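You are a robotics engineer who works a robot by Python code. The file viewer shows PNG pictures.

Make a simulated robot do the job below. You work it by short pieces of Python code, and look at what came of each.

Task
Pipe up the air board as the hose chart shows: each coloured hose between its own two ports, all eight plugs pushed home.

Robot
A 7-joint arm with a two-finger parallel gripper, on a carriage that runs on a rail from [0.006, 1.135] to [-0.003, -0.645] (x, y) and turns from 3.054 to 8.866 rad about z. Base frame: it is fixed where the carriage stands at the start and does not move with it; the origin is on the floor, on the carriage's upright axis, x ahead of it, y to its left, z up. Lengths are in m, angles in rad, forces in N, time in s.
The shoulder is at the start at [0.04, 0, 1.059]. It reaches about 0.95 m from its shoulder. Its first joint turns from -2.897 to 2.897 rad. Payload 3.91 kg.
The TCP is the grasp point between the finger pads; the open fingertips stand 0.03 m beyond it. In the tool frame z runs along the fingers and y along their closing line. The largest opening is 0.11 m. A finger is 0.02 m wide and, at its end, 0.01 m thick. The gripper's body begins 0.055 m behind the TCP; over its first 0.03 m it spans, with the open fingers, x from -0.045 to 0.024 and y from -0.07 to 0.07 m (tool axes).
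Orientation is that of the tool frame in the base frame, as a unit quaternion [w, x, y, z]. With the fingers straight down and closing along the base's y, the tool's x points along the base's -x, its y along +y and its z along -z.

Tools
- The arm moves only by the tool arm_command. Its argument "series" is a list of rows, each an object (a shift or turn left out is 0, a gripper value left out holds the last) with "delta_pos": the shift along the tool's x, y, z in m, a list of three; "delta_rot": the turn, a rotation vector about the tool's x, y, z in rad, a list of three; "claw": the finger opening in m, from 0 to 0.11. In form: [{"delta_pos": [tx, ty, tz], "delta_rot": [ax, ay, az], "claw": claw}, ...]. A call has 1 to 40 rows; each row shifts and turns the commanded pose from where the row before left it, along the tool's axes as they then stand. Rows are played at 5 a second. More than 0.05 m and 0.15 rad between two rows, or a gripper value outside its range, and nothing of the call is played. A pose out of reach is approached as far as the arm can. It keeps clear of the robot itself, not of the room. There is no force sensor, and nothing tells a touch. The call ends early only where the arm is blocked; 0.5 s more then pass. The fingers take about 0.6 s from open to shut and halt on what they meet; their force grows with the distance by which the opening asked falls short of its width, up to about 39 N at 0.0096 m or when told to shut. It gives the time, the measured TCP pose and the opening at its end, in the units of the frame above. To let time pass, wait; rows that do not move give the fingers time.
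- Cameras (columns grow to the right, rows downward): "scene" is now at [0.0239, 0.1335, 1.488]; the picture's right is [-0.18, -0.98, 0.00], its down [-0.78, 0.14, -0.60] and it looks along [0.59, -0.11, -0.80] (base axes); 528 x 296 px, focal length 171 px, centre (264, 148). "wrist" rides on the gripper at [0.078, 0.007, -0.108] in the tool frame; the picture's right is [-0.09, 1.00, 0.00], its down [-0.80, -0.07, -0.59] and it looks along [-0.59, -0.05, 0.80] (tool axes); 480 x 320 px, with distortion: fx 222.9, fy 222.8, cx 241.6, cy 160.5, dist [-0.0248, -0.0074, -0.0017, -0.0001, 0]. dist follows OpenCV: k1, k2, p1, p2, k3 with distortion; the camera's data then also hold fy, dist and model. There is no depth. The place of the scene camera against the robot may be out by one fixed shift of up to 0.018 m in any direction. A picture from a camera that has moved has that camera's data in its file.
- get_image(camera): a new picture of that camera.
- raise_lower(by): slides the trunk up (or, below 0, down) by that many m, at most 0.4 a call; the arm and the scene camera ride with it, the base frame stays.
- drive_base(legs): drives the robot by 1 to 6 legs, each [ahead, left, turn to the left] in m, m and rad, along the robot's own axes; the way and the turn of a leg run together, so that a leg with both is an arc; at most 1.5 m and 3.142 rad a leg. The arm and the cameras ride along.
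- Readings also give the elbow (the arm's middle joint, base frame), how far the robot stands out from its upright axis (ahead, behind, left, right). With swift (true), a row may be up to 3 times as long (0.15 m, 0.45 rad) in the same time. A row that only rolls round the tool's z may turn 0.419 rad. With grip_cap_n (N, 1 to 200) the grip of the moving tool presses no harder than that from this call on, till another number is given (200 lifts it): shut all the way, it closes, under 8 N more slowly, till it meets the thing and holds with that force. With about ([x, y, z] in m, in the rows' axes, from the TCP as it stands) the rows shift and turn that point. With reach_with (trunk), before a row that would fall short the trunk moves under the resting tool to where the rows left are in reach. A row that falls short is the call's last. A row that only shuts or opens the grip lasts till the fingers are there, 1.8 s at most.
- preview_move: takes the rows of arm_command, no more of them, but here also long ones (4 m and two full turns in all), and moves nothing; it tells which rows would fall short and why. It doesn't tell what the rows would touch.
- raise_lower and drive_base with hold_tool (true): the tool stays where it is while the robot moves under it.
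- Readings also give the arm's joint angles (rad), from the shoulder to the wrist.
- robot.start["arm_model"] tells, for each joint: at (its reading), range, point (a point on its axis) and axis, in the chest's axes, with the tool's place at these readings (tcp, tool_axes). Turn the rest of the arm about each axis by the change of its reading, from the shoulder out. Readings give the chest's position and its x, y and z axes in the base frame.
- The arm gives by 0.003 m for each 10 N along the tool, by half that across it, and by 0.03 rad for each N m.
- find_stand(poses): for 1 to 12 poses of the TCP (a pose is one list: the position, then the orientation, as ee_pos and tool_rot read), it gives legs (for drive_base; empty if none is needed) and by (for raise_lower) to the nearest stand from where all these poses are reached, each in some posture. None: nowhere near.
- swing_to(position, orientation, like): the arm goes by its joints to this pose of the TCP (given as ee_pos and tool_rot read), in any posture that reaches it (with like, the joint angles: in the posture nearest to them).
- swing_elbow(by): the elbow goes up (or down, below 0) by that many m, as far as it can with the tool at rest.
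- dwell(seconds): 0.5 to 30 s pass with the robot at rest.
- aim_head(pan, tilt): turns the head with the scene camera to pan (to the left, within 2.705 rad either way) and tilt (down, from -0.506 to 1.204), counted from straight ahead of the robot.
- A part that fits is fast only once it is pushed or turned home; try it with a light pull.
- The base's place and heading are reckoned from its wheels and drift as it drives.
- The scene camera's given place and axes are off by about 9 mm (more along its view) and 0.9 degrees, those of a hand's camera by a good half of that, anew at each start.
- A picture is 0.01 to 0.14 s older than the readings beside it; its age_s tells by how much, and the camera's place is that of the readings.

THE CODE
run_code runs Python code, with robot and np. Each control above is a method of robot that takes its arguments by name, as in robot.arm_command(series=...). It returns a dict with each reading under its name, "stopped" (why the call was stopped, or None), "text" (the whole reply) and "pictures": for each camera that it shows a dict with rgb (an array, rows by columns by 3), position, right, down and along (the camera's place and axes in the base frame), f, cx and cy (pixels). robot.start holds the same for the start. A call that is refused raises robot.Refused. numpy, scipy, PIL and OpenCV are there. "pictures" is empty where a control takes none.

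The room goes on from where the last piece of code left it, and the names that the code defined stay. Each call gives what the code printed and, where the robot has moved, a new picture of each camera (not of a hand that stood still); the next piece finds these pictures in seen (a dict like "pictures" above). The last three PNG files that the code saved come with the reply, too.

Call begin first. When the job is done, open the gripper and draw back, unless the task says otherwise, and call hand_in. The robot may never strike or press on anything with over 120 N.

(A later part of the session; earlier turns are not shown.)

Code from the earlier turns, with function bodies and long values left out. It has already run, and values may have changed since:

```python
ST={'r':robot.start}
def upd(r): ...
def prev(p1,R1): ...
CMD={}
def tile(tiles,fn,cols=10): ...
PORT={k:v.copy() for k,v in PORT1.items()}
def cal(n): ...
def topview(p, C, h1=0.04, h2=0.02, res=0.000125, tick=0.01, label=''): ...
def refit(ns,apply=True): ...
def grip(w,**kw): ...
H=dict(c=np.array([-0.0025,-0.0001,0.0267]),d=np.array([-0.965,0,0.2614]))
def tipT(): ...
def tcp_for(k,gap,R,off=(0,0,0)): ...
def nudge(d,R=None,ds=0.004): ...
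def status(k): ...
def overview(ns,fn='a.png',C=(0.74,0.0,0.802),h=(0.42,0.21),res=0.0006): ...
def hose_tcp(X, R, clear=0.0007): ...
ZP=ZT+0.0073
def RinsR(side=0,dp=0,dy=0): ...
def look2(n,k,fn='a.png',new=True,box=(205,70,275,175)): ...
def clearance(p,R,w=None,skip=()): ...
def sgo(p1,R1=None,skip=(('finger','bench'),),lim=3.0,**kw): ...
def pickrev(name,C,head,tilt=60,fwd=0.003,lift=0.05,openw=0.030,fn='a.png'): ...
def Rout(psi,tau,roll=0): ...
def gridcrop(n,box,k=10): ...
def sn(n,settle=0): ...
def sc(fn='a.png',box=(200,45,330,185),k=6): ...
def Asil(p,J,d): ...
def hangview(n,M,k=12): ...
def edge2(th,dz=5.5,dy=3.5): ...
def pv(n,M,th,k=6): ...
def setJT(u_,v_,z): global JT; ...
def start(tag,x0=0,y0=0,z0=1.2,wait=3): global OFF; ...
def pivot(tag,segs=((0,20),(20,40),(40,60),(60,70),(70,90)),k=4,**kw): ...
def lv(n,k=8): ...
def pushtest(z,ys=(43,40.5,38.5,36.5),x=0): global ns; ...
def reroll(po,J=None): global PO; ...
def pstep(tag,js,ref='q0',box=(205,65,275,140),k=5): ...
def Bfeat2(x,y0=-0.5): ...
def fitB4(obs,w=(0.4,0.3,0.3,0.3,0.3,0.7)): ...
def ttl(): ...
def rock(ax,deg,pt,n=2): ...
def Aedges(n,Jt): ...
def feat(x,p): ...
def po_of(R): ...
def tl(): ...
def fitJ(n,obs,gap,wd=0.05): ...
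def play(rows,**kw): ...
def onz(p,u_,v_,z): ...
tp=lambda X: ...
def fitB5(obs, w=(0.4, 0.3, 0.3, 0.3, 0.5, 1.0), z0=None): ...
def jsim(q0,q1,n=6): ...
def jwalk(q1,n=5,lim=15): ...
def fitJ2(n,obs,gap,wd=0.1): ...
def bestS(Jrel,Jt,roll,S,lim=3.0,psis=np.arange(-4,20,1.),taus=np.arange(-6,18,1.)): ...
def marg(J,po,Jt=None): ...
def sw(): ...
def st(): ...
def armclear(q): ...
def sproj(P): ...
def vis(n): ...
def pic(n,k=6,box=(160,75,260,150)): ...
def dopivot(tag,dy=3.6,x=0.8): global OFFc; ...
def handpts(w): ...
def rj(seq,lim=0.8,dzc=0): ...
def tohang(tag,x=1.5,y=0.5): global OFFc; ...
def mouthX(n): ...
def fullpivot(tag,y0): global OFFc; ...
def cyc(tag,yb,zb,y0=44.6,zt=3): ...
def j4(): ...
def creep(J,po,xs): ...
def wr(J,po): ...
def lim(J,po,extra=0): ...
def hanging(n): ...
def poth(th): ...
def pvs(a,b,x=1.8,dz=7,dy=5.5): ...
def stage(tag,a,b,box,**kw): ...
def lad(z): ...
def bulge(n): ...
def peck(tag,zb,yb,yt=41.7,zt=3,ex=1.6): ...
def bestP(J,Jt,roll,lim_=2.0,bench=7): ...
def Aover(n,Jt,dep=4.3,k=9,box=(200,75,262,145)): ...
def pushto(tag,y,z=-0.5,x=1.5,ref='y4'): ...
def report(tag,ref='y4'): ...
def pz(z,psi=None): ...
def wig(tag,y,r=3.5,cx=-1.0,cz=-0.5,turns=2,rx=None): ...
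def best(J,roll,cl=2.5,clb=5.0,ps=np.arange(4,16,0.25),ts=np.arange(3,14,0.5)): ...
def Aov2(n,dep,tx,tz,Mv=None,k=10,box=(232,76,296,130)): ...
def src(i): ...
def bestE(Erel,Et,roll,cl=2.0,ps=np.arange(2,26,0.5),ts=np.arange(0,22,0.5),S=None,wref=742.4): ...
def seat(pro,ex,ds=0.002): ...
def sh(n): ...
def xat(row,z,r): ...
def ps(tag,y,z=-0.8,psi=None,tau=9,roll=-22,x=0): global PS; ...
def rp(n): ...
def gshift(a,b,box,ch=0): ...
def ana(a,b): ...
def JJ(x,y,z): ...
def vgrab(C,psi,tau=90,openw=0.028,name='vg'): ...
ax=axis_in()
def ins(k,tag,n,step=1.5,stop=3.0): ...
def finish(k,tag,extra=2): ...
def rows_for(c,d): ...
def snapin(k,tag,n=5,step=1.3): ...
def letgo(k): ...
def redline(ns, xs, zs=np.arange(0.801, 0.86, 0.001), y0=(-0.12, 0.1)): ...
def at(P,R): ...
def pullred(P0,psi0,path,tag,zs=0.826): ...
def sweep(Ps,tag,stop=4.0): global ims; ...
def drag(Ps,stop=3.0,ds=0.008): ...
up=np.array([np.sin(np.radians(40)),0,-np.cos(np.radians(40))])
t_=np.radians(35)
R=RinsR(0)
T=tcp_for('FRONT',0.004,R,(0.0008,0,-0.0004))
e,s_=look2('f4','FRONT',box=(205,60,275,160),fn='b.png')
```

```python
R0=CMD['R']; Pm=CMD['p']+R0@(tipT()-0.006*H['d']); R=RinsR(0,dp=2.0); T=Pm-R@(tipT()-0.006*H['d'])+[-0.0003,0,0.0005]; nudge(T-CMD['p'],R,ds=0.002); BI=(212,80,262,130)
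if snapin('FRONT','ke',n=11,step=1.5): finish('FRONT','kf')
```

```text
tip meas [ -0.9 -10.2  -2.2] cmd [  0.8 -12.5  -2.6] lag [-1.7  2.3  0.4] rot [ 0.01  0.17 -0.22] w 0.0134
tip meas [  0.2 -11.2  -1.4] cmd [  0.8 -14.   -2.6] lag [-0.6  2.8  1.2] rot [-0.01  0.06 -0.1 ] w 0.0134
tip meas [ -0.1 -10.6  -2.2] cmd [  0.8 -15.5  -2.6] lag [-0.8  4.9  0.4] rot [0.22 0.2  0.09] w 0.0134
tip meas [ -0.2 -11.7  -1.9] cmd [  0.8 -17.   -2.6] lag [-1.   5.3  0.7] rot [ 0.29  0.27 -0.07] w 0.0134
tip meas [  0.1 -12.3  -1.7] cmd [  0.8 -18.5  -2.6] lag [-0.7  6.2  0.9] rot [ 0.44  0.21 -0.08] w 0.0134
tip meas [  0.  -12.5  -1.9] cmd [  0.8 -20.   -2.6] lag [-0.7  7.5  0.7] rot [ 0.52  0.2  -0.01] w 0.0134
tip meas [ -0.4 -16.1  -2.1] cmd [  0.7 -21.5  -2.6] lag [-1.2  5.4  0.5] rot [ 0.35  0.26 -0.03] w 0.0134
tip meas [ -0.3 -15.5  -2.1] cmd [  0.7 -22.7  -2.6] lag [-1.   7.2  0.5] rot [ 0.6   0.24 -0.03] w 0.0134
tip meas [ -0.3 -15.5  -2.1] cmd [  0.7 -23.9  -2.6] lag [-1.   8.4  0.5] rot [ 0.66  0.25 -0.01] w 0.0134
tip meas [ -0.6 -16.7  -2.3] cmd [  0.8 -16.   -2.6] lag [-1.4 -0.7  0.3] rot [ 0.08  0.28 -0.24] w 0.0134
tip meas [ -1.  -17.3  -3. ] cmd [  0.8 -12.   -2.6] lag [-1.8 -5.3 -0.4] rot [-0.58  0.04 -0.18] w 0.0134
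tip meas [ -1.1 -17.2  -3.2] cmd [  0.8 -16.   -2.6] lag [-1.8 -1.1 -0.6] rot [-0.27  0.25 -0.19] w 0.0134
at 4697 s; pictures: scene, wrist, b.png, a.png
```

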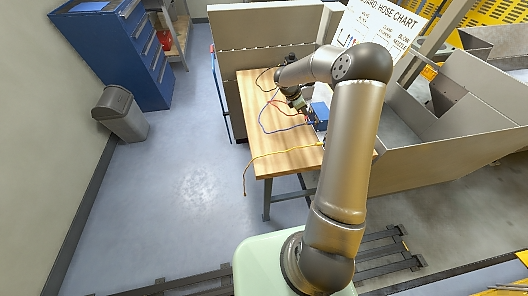

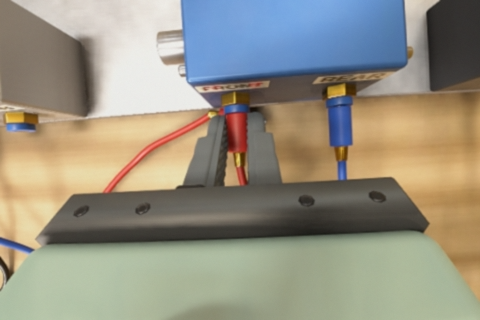

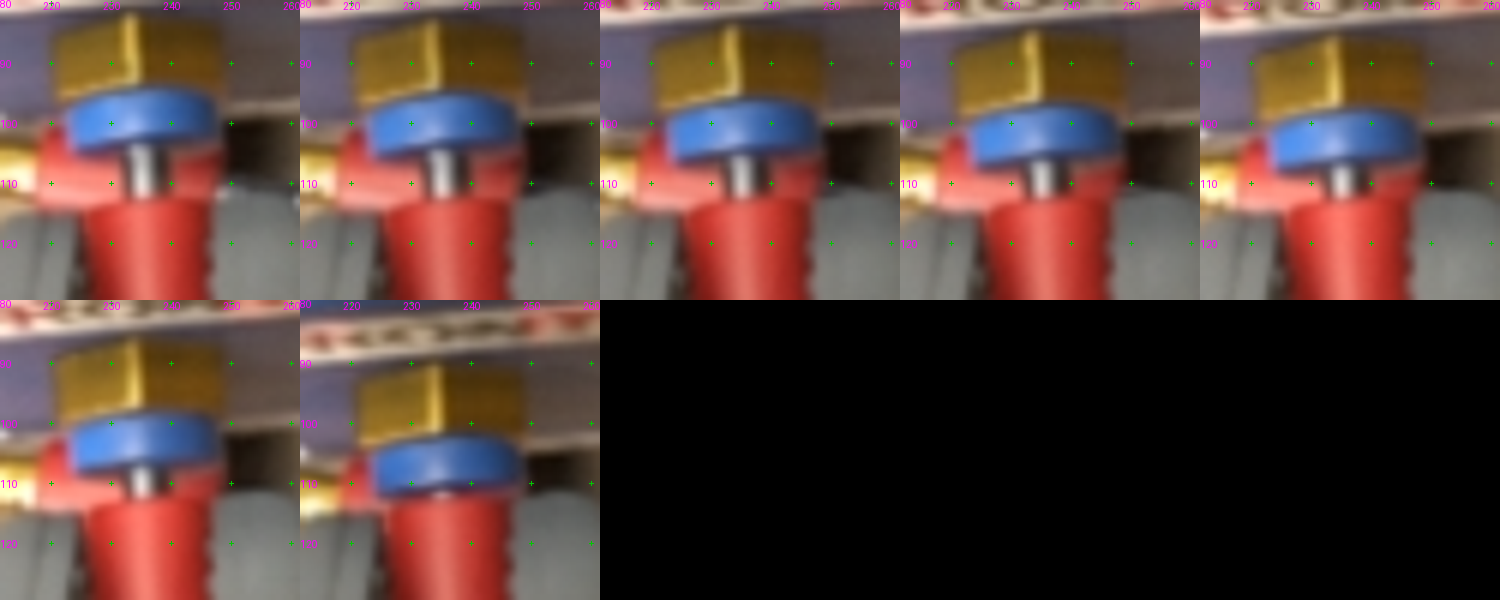

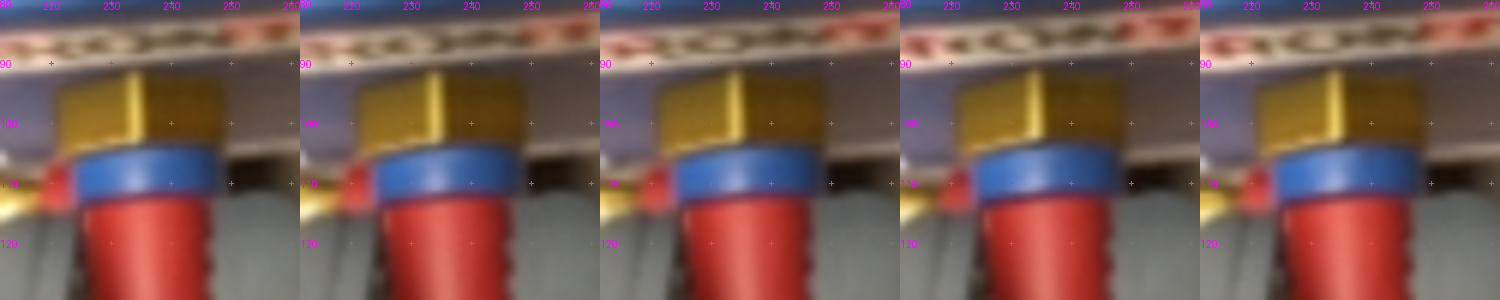

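```python
letgo('FRONT')
sgo(CMD['p']+[0.02,0,0.06],Rout(60,65,0),ds=0.02,claw=0.05); sgo([0.70,-0.06,0.92],Rout(-20,88,0),ds=0.02); sn('y0')
sgo([0.70,-0.085,0.89],Rout(-25,88,0),ds=0.02,claw=0.04); sn('y1'); st()
overview(['y0'],'a.png',C=(0.69,-0.03,0.802),h=(0.14,0.13),res=0.0003)
```

```text
J [-346.5   41.8  -28.1] cmd [-345.5   42.1  -28.4] po [-25.8  88.1   0.8] q [ 0.67  1.1   1.03  1.01  2.27 -1.39 -0.28] sw 684.4 [-0.0001  0.0765  0.9707]
at 4705 s; pictures: scene, wrist, b.png, a.png
```

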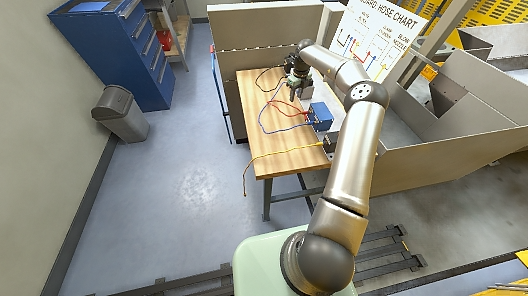

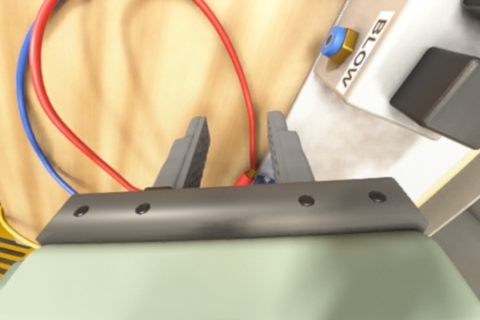

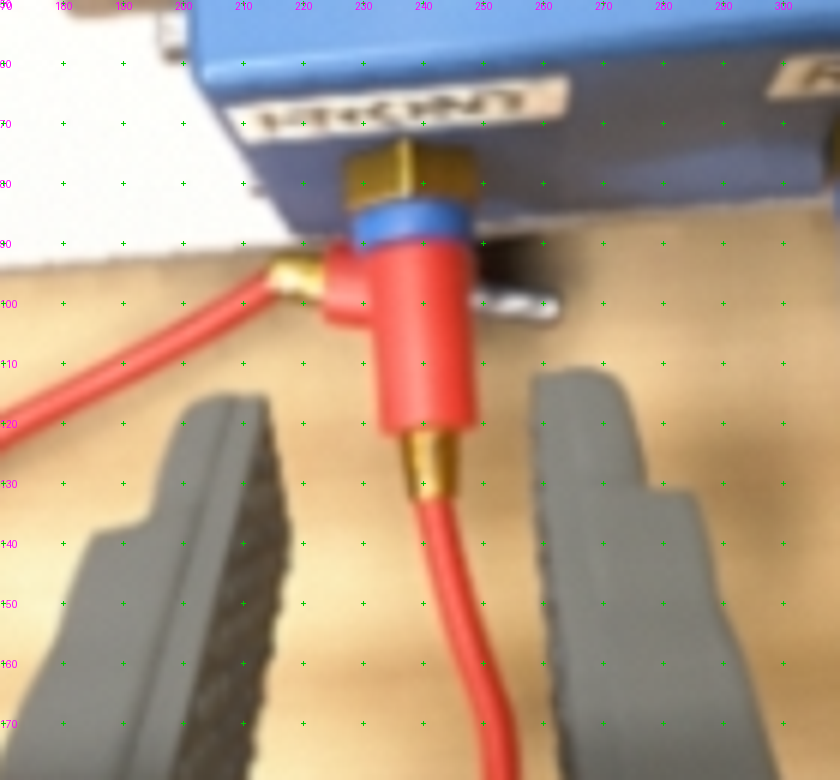

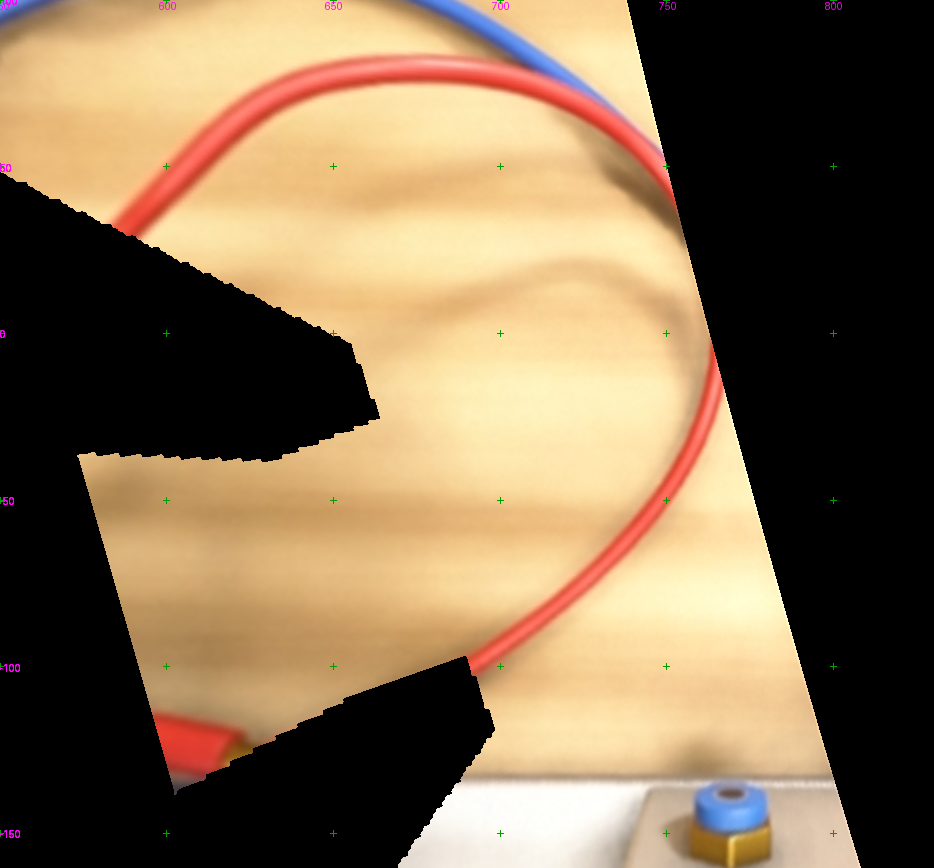

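```python
topview(cal('y1'),[0.685,-0.10,0.8013],0.05,0.03,0.000125).save('b.png')
R=Rout(-30,88,0); T=hose_tcp(np.array([0.682,-0.1065]),R,0.0007); print(clearance(T,R,0.018,skip=(('finger','bench'),))[:3])
grip(0.018); sgo(T+[0,0,0.02],R,ds=0.012); sn('y2'); sgo(T,R,ds=0.004); grip(0.0,grip_cap_n=20); print(ST['r']['grip_width']); sn('y3')
if ST['r']['grip_width']>0.003:
    drag([([0.70,-0.085,0.815],(-38,88,0)),([0.725,-0.045,0.815],(-62,88,0)),([0.725,0.0,0.815],(-88,88,0)),([0.70,0.03,0.812],(-110,88,0))],stop=3.5,ds=0.008)
sn('y4'); sc('a.png',box=(225,60,345,160),k=8)
```

```text
[(7.9, 'finger', 'board'), (11.5, 'body', 'cyl'), (14.4, 'body', 'valve')]
0.0055
[0.7, -0.085, 0.815] [ 0.1  0.2 -0.5]
[0.725, -0.045, 0.815] [ 0.3  0.1 -0.2]
[0.725, 0.0, 0.815] [ 1.2 -0.3  0.7]
[0.7, 0.03, 0.812] [-0.8  1.5 -0.3]
at 4716 s; pictures: scene, wrist, b.png, a.png
```

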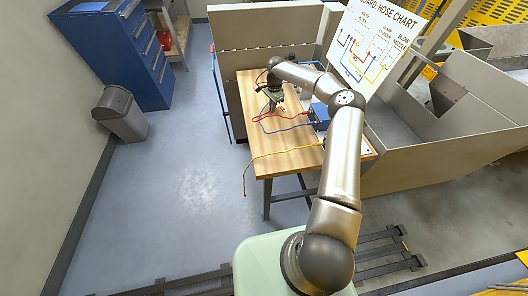

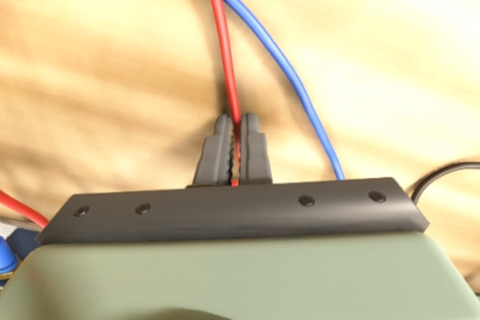

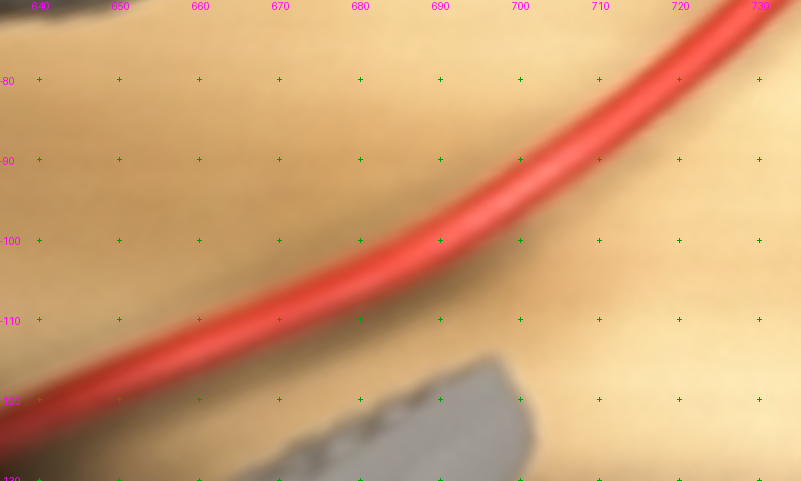

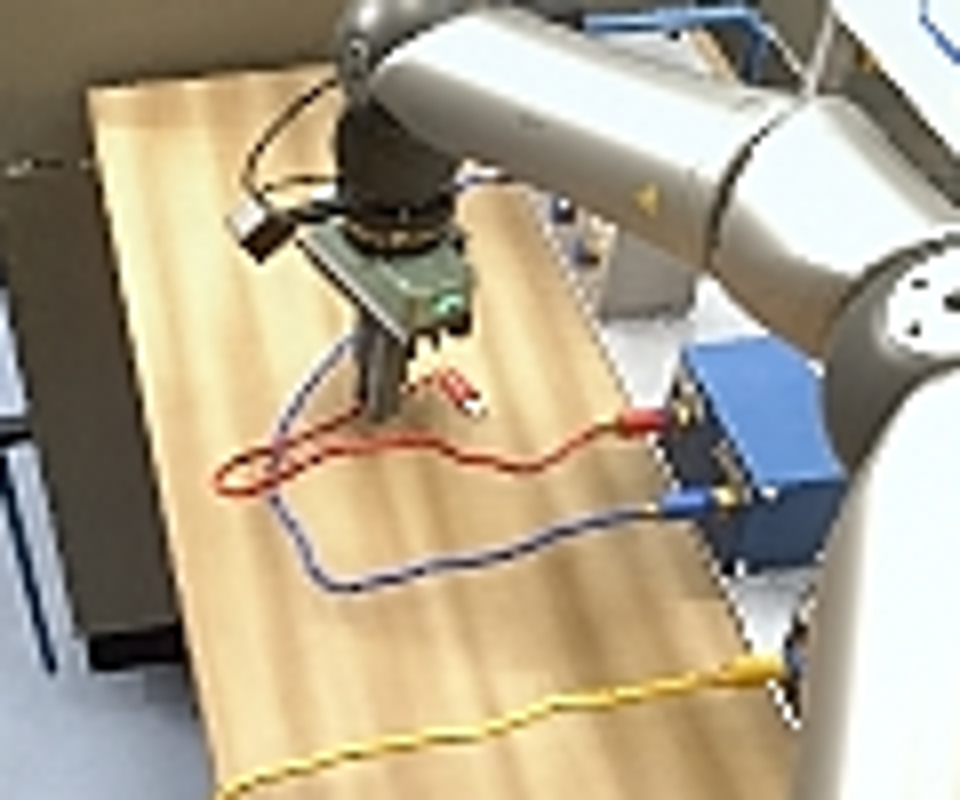

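```python
drag([([0.715,0.025,0.8105],(-100,88,0))],stop=3.5,ds=0.006)
grip(0.016); upd(robot.dwell(seconds=0.6)); grip(0.04); upd(robot.dwell(seconds=0.6)); sgo(CMD['p']+[0,0,0.02],ds=0.005); sgo(CMD['p']+[0,0,0.05],ds=0.012)
sgo([0.71,-0.02,0.92],Rout(-20,88,0),ds=0.02,claw=0.09); sn('z0'); sgo([0.72,-0.03,0.92],Rout(40,85,0),ds=0.02); sn('z1')
overview(['z0','z1'],'a.png',C=(0.71,0.0,0.804),h=(0.16,0.15),res=0.0003)
```

```text
[0.715, 0.025, 0.8105] [-0.5  0.4 -0.8]
at 4728 s; pictures: scene, wrist, a.png
```

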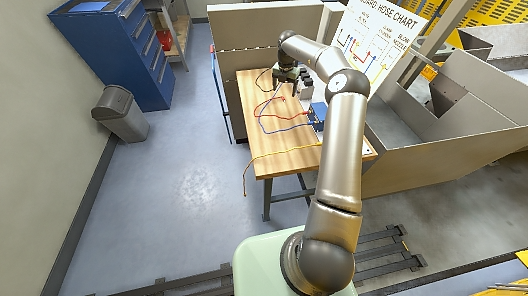

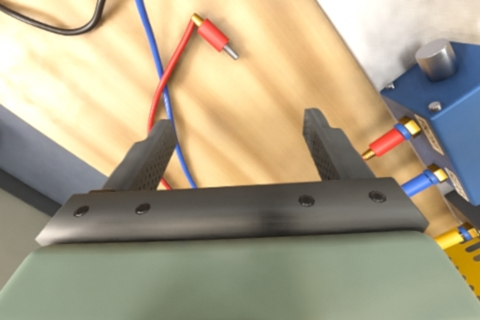

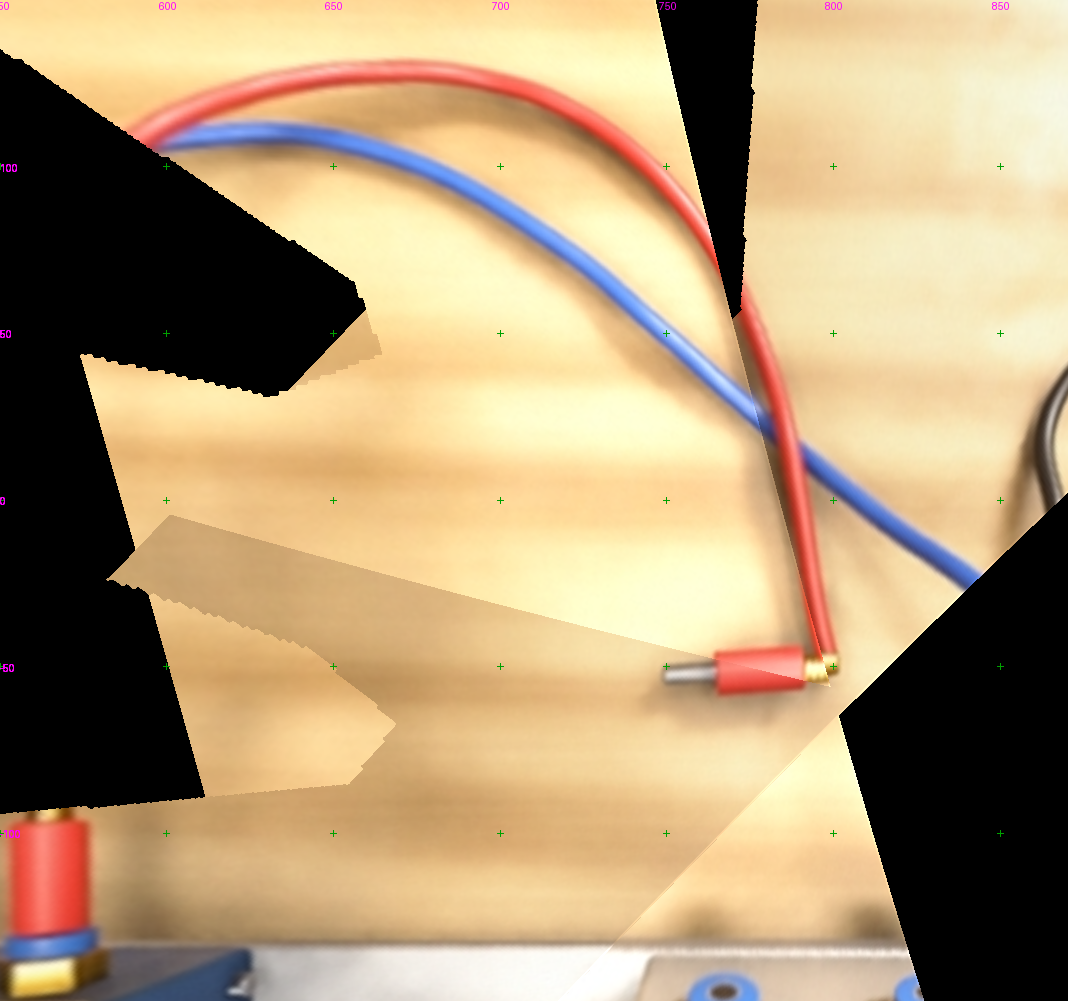

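```python
sgo([0.76,-0.05,0.885],Rout(-4,78,0),ds=0.02,claw=0.03); sn('z2'); topview(cal('z2'),[0.778,-0.051,ZP],0.04,0.025,0.000125).save('b.png')
T=vgrab((0.769,-0.0517),-4,tau=78,name='zr'); zh=T[2]; Ct=CMD['R'].T@(np.array([0.778,-0.051,ZP])-T); print(Ct)
def toC(C,psi,tau=78,dz=0.0,**kw): R=Rout(psi,tau,0); sgo(np.array([C[0],C[1],ZP+dz])-R@Ct,R,**kw)
toC((0.776,-0.05),-4,dz=0.012,ds=0.006); toC((0.755,-0.045),-65,dz=0.014,ds=0.01,da=0.12); toC((0.735,-0.045),-135,dz=0.012,ds=0.01,da=0.12); sn('zrd'); st()
tile([gridcrop('zr'+n,(170,55,300,185),4) for n in 'bcd'],'a.png',3)
```

```text
w 0.0135
[ 0.0002 -0.0001  0.0255]
PLAY: time_s: 4739.4
ee_pos: [0.7415, -0.0488, 0.8446]
tool_rot: [-0.091, 0.504, 0.857, 0.053]
grip_width: 0.0135
joint angles: [0.29, 1.433, 1.073, 0.164, 2.251, -1.758, -2.204]
elbow: [0.4145, -0.003, 1.0046]
out of reach, approached as far as the arm can: row 9 (row 9: the arm is stretched; short by 0.001 m and 0.052 rad)
joints allow a turn about the tool's z of: [5.236, -0.873]
trunk travel left (d
Traceback (most recent call last):
  File "code655", line 4, in <module>
    toC((0.776,-0.05),-4,dz=0.012,ds=0.006); toC((0.755,-0.045),-65,dz=0.014,ds=0.01,da=0.12); toC((0.735,-0.045),-135,dz=0.012,ds=0.01,da=0.12); sn('zrd'); st()
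                                                                                               ~~~^^^^^^^^^^^^^^^^^^^^^^^^^^^^^^^^^^^^^^^^^^^^^^
  File "code655", line 3, in toC
    def toC(C,psi,tau=78,dz=0.0,**kw): R=Rout(psi,tau,0); sgo(np.array([C[0],C[1],ZP+dz])-R@Ct,R,**kw)
                                                          ~~~^^^^^^^^^^^^^^^^^^^^^^^^^^^^^^^^^^^^^^^^^
  File "code210", line 45, in sgo
    if not go(p1,R1,**kw): raise Unsafe('move stopped')
                           ^^^^^^^^^^^^^^^^^^^^^^^^^^^^
Unsafe: move stopped
at 4740 s; pictures: scene, wrist, b.png
```

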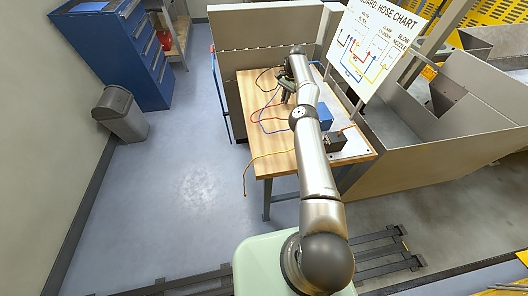

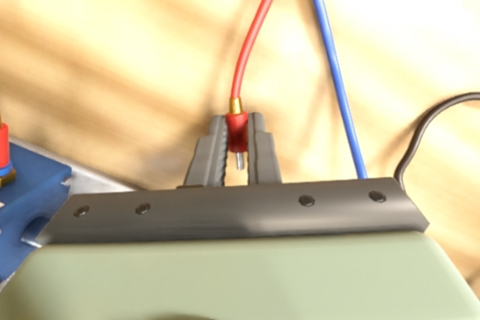

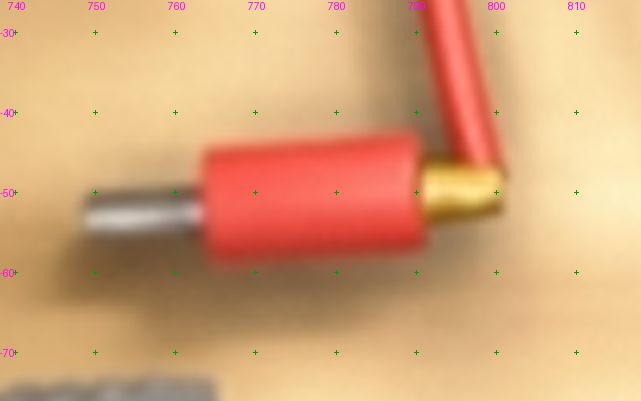

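```python
toC((0.71,-0.035),-125,dz=0.012,ds=0.008,da=0.08); st()
toC((0.71,-0.035),-125,dz=0.0005,ds=0.004); grip(0.0,grip_cap_n=2); grip(0.02); upd(robot.dwell(seconds=0.5)); grip(0.04); upd(robot.dwell(seconds=0.5)); sn('ze')
sgo(CMD['p']+[-0.003,0,0.04],ds=0.012); sn('zf')
sgo([0.70,-0.02,0.90],Rout(-40,88,0),ds=0.02,da=0.14); sgo([0.70,-0.015,0.90],Rout(30,70,0),ds=0.02,da=0.14,claw=0.06); sn('zg'); st()
tile([topview(cal(n),[0.72,-0.035,ZP],0.06,0.05,0.0002) for n in ('zf','zg')],'a.png',2)
```

```text
J [-349.4  100.   -74.9] cmd [-349.5  100.2  -74. ] po [-122.7   77.9   -2.1] q [ 0.55  1.32  1.18  0.74  2.22 -1.6  -2.05] sw 716.8 [-0.0005  0.0761  0.9675]
J [-326.7   94.6  -14.3] cmd [-327.4   95.   -13.3] po [29.5 70.1  0.7] q [ 0.51  0.79  0.68  1.4   2.32 -0.89  0.94] sw 613.8 [0.0012 0.0765 0.9704]
at 4752 s; pictures: scene, wrist, a.png
```

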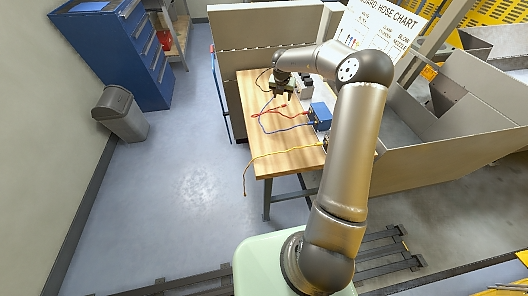

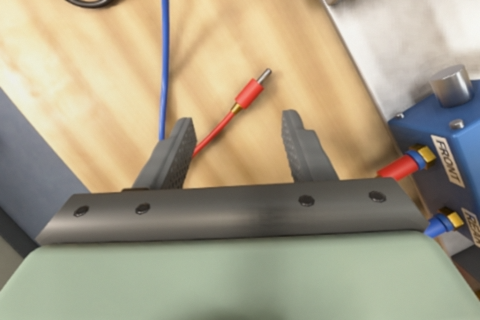

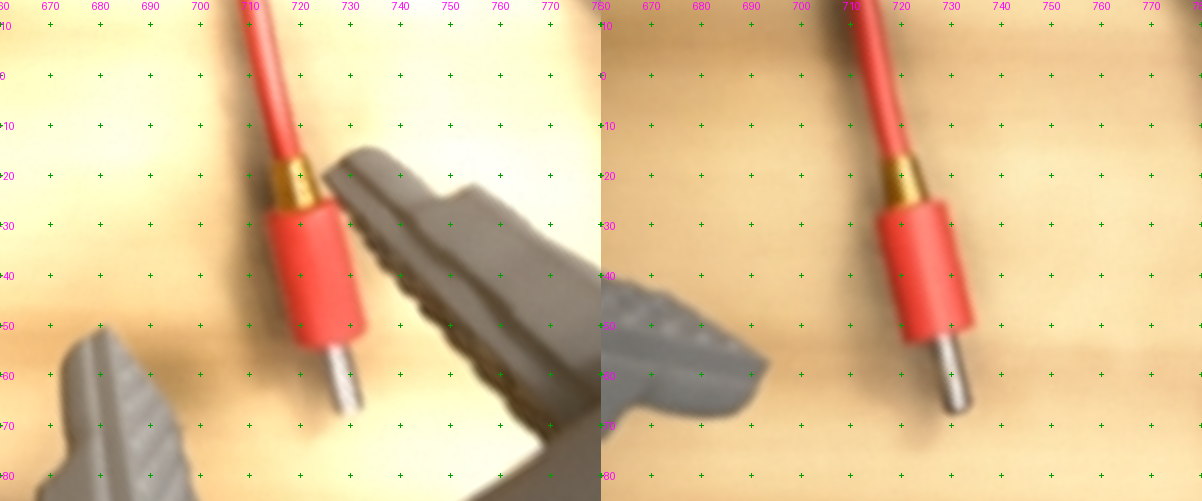

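```python
sgo([0.715,-0.01,0.875],Rout(77,50,0),ds=0.015,da=0.12,claw=0.035); sn('x1'); topview(cal('x1'),[0.725,-0.04,ZP],0.035,0.04,0.000125).save('c.png')
pickrev('ro',[0.7248,-0.0392],-77.3,tilt=40,fwd=-0.003,lift=0.05,fn='b.png'); H['c']=H['c']-0.0008*H['d']
R=RinsR(-35); print(clearance(tcp_for('OPEN',-0.016,R),R)[:4],prev(tcp_for('OPEN',0.03,R),R))
sgo(tcp_for('OPEN',0.045,R,(-0.02,0,0.03)),R,ds=0.015,da=0.08); sn('f0')
sgo(tcp_for('OPEN',0.028,R,(0,0,0.004)),R,ds=0.01); sn('f1')
sgo(tcp_for('OPEN',0.014,R),R,ds=0.006); sn('f2'); st()
x=refit(['f0','f1','f2'],apply=False)
e,s_=look2('f2','OPEN',new=False,box=(205,55,275,160))
```

```text
clear at grasp [(43.3, 'body', 'bench'), (79.3, 'finger', 'board')]
w 0.0136
c [-0.0034 -0.0004  0.0281] d [0.7675 0.0019 0.641 ]
[(0.7, 'finger', 'cOPEN'), (14.8, 'finger', 'cBLOW'), (16.8, 'finger', 'valve'), (25.6, 'finger', 'pGRIP')] every row is in reach
J [-218.3   12.5  -21.4] cmd [-217.9   12.4  -21.6] po [55.4 38.9 47.6] q [ 0.07  1.01  0.12  1.08  1.94 -0.84  2.52] sw 674.5 [0.0013 0.0766 0.9704]
refit [('f0', 'BLOW'), ('f0', 'OPEN'), ('f1', 'BLOW'), ('f1', 'OPEN'), ('f2', 'BLOW'), ('f2', 'OPEN')] shift mm [ 0.2  1.7 -0.4] yaw deg -0.21 cost 1.7
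f2 tip-port [-0.5 14.1  0.2] bore at [ 1.2  0.  -2. ] s 0.88 tip-bore [-1.7 14.1  2.2] axis err deg [ 0.2 -0.   0. ]
at 4764 s; pictures: scene, wrist, c.png, b.png, a.png
```

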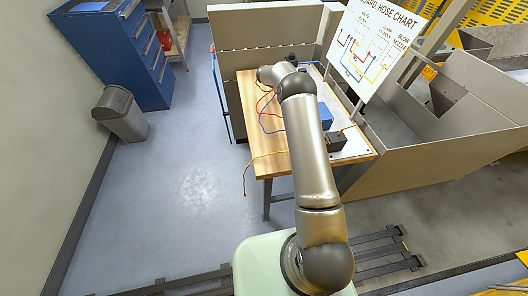

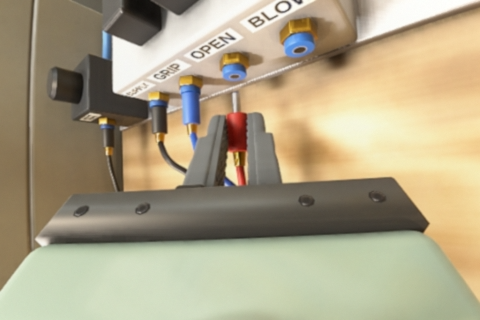

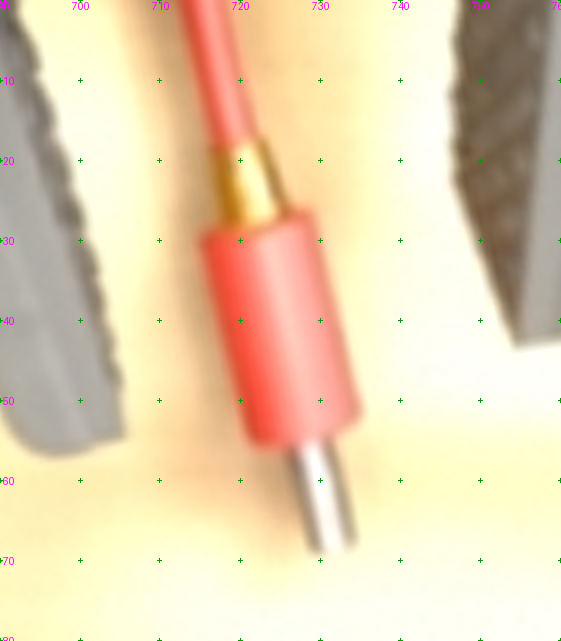

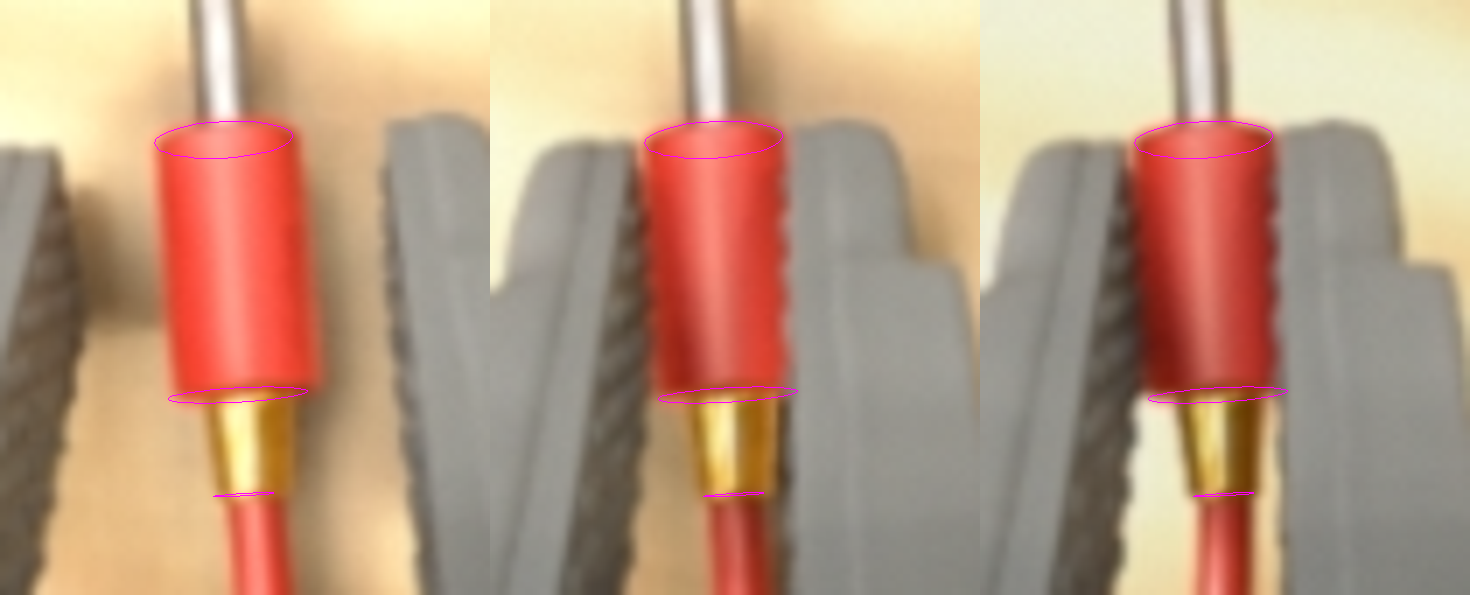

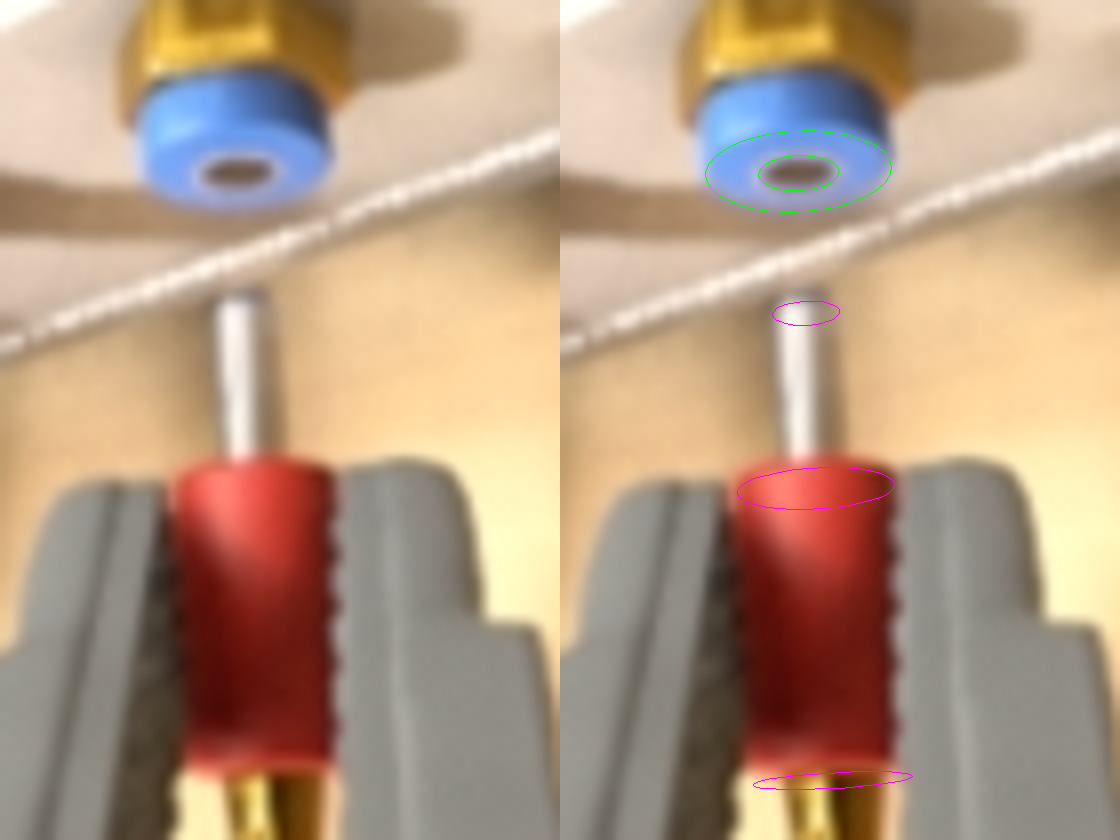

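```python
H['c']=H['c']+0.0008*H['d']
for k in ('OPEN','BLOW'): PORT[k]=PORT[k]+np.array([0.0002,0.0008,-0.0003])
T=tcp_for('OPEN',0.004,R,(0.0005,0,-0.0002)); nudge(T-CMD['p'],ds=0.004); e,s_=look2('f3','OPEN',fn=None); print('lat',(e[0]*0.82+e[2]*0.57)*1000); BI=(212,72,262,125)
ins('OPEN','la',9)
```

```text
f3 tip-port [0.9 3.5 1.1] bore at [-0.1  0.   1.2] s 0.77 tip-bore [ 1.   3.5 -0.1] axis err deg [ 0.2 -0.   0.1]
lat 0.7815482182917187
tip meas [0.7 3.1 0.5] cmd [ 0.5  2.5 -0.2] lag [0.1 0.6 0.7] rot [ 0.01 -0.16  0.19] w 0.0136
tip meas [ 0.   1.3 -0. ] cmd [ 0.5  1.  -0.2] lag [-0.5  0.3  0.2] rot [ 0.03 -0.1   0.15] w 0.0136
tip meas [ 0.4 -0.6 -0.9] cmd [ 0.5 -0.5 -0.2] lag [-0.1 -0.1 -0.7] rot [0.01 0.01 0.16] w 0.0136
tip meas [ 0.5 -2.2  0.3] cmd [ 0.5 -2.  -0.2] lag [ 0.  -0.2  0.5] rot [-0.04 -0.1   0.14] w 0.0136
tip meas [ 1.2 -3.8 -0.3] cmd [ 0.5 -3.5 -0.2] lag [ 0.7 -0.3 -0.1] rot [ 0.09 -0.13  0.22] w 0.0136
tip meas [ 1.2 -4.4 -1.1] cmd [ 0.5 -5.  -0.2] lag [ 0.7  0.6 -0.9] rot [ 0.22  0.01 -0.02] w 0.0136
tip meas [ 0.7 -5.3 -1.5] cmd [ 0.5 -6.5 -0.2] lag [ 0.2  1.2 -1.3] rot [0.18 0.05 0.01] w 0.0136
tip meas [ 1.  -5.1 -1.5] cmd [ 0.5 -8.  -0.2] lag [ 0.5  2.9 -1.3] rot [0.22 0.01 0.07] w 0.0136
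tip meas [ 1.2 -7.8 -1.5] cmd [ 0.5 -9.5 -0.2] lag [ 0.7  1.7 -1.3] rot [ 0.19  0.05 -0.  ] w 0.0136
at 4770 s; pictures: scene, wrist, a.png
```

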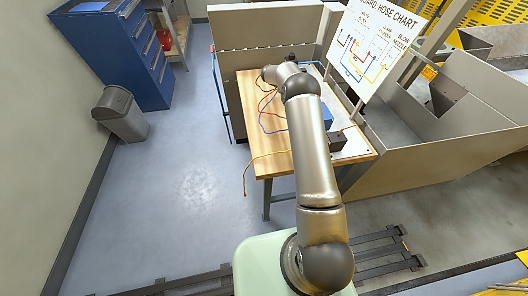

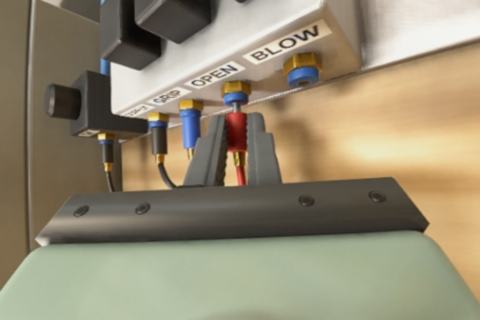

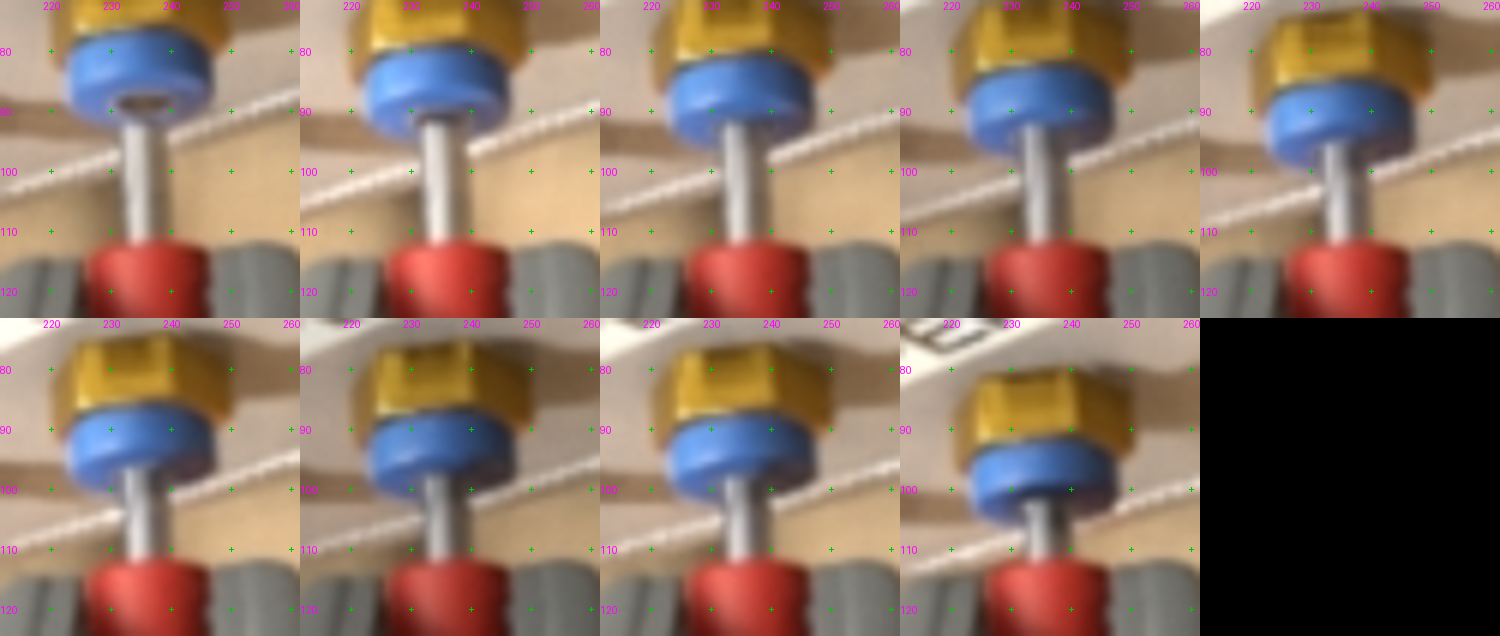

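```python
import inspect
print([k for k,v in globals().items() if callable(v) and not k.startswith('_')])
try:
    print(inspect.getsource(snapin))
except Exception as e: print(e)
print(PORT)
print(H)
st()
```

```text
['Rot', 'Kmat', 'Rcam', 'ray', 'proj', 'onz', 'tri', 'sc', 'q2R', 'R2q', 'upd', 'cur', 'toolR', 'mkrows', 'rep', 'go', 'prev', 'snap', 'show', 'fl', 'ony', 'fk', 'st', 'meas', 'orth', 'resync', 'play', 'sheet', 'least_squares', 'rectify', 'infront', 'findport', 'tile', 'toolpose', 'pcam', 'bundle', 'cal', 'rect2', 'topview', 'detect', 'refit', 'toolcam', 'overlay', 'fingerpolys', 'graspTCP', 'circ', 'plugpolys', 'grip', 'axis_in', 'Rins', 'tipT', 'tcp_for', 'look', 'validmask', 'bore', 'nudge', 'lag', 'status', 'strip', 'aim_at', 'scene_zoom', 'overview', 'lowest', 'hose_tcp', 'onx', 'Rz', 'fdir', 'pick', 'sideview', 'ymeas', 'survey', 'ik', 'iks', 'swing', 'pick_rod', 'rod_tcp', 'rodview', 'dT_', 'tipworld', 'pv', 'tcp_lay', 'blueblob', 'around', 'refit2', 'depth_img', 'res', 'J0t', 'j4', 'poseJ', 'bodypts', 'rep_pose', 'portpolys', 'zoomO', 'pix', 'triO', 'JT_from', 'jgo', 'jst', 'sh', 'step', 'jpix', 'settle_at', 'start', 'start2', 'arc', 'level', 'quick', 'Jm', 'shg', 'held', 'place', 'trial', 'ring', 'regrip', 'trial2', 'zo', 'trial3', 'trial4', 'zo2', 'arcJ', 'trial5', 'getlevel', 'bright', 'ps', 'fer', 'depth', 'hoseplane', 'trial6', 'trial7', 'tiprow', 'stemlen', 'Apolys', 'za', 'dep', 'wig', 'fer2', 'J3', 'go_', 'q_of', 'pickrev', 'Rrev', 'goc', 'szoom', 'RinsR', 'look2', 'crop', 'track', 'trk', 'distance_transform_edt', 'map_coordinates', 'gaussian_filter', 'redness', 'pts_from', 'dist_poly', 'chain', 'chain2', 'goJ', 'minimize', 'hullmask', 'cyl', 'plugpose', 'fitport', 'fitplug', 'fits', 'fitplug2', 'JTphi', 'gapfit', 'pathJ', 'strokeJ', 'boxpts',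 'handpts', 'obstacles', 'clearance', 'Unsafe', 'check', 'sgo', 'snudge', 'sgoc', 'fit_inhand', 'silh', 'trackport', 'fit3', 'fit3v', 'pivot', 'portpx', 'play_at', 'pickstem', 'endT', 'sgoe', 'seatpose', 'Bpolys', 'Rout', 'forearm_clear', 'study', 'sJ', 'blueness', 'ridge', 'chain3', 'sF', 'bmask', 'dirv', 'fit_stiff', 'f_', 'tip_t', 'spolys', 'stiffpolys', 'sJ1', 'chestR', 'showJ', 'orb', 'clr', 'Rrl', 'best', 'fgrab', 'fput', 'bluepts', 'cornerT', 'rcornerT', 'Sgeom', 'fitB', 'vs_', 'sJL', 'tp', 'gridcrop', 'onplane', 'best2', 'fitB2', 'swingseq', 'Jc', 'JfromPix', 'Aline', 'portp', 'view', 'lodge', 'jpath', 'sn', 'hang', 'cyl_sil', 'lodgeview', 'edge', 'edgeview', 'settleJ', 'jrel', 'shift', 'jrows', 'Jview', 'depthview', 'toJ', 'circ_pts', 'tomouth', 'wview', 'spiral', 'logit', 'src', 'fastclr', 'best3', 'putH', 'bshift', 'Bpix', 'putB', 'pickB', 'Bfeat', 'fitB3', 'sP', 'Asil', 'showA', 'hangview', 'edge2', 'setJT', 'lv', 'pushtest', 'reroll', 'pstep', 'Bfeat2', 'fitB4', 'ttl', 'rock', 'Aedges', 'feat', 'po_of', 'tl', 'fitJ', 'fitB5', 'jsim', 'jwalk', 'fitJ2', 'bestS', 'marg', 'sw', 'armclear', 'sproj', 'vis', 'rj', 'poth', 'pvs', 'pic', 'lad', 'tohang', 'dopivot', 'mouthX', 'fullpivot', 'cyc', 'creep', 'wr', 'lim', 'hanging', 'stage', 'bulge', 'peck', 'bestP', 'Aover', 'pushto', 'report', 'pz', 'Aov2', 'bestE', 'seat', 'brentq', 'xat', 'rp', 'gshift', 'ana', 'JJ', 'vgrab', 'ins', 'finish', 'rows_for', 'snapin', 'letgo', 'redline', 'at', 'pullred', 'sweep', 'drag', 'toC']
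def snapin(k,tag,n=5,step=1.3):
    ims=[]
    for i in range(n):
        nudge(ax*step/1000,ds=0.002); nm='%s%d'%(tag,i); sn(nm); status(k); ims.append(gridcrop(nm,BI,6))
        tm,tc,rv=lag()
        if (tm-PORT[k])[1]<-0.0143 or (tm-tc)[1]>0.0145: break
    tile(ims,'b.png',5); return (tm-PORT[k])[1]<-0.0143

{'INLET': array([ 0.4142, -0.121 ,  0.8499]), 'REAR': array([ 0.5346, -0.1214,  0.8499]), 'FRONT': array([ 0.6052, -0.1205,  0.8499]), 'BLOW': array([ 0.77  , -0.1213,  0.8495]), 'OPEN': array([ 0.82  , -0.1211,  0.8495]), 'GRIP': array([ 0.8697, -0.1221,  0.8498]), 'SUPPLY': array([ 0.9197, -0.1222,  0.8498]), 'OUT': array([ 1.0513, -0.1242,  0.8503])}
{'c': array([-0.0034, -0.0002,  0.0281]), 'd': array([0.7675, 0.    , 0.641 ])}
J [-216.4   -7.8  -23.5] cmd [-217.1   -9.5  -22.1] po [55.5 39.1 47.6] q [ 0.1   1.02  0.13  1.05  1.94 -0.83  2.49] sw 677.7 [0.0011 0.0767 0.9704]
at 4770 s; pictures: none, as the robot has not moved
```

```python
nudge([0.0005,0,-0.001]); BI=(212,80,262,130)
ok=snapin('OPEN','lb',n=12,step=1.5); print(ok)
```

```text
tip meas [ 1.1 -7.9 -1. ] cmd [  1.  -11.   -1.2] lag [0.1 3.1 0.2] rot [ 0.21 -0.03  0.03] w 0.0136
tip meas [ 1.3 -9.9 -0.2] cmd [  1.  -12.5  -1.2] lag [0.3 2.6 1. ] rot [ 0.19 -0.13  0.14] w 0.0136
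tip meas [  1.  -11.1  -0.6] cmd [  1.  -14.   -1.2] lag [-0.   2.9  0.6] rot [ 0.26 -0.   -0.  ] w 0.0136
tip meas [  1.1 -11.4  -0.7] cmd [  1.  -15.5  -1.2] lag [0.1 4.1 0.4] rot [0.36 0.02 0.07] w 0.0136
tip meas [  1.3 -11.8  -1.8] cmd [  1.  -17.   -1.2] lag [ 0.3  5.2 -0.7] rot [ 0.48 -0.03  0.32] w 0.0136
tip meas [  1.5 -11.8  -1.8] cmd [  1.  -18.5  -1.2] lag [ 0.5  6.6 -0.6] rot [ 0.58 -0.07  0.45] w 0.0136
tip meas [  1.1 -12.3  -2.2] cmd [  1.  -20.   -1.2] lag [ 0.1  7.7 -1. ] rot [0.52 0.06 0.28] w 0.0136
tip meas [  1.2 -13.3  -1.1] cmd [  1.  -21.5  -1.2] lag [0.2 8.2 0.1] rot [ 0.51 -0.06  0.31] w 0.0136
tip meas [  0.8 -17.1  -2.5] cmd [  1.  -23.   -1.2] lag [-0.2  5.9 -1.3] rot [ 0.55 -0.13  0.39] w 0.0136
True
at 4774 s; pictures: scene, wrist, b.png
```

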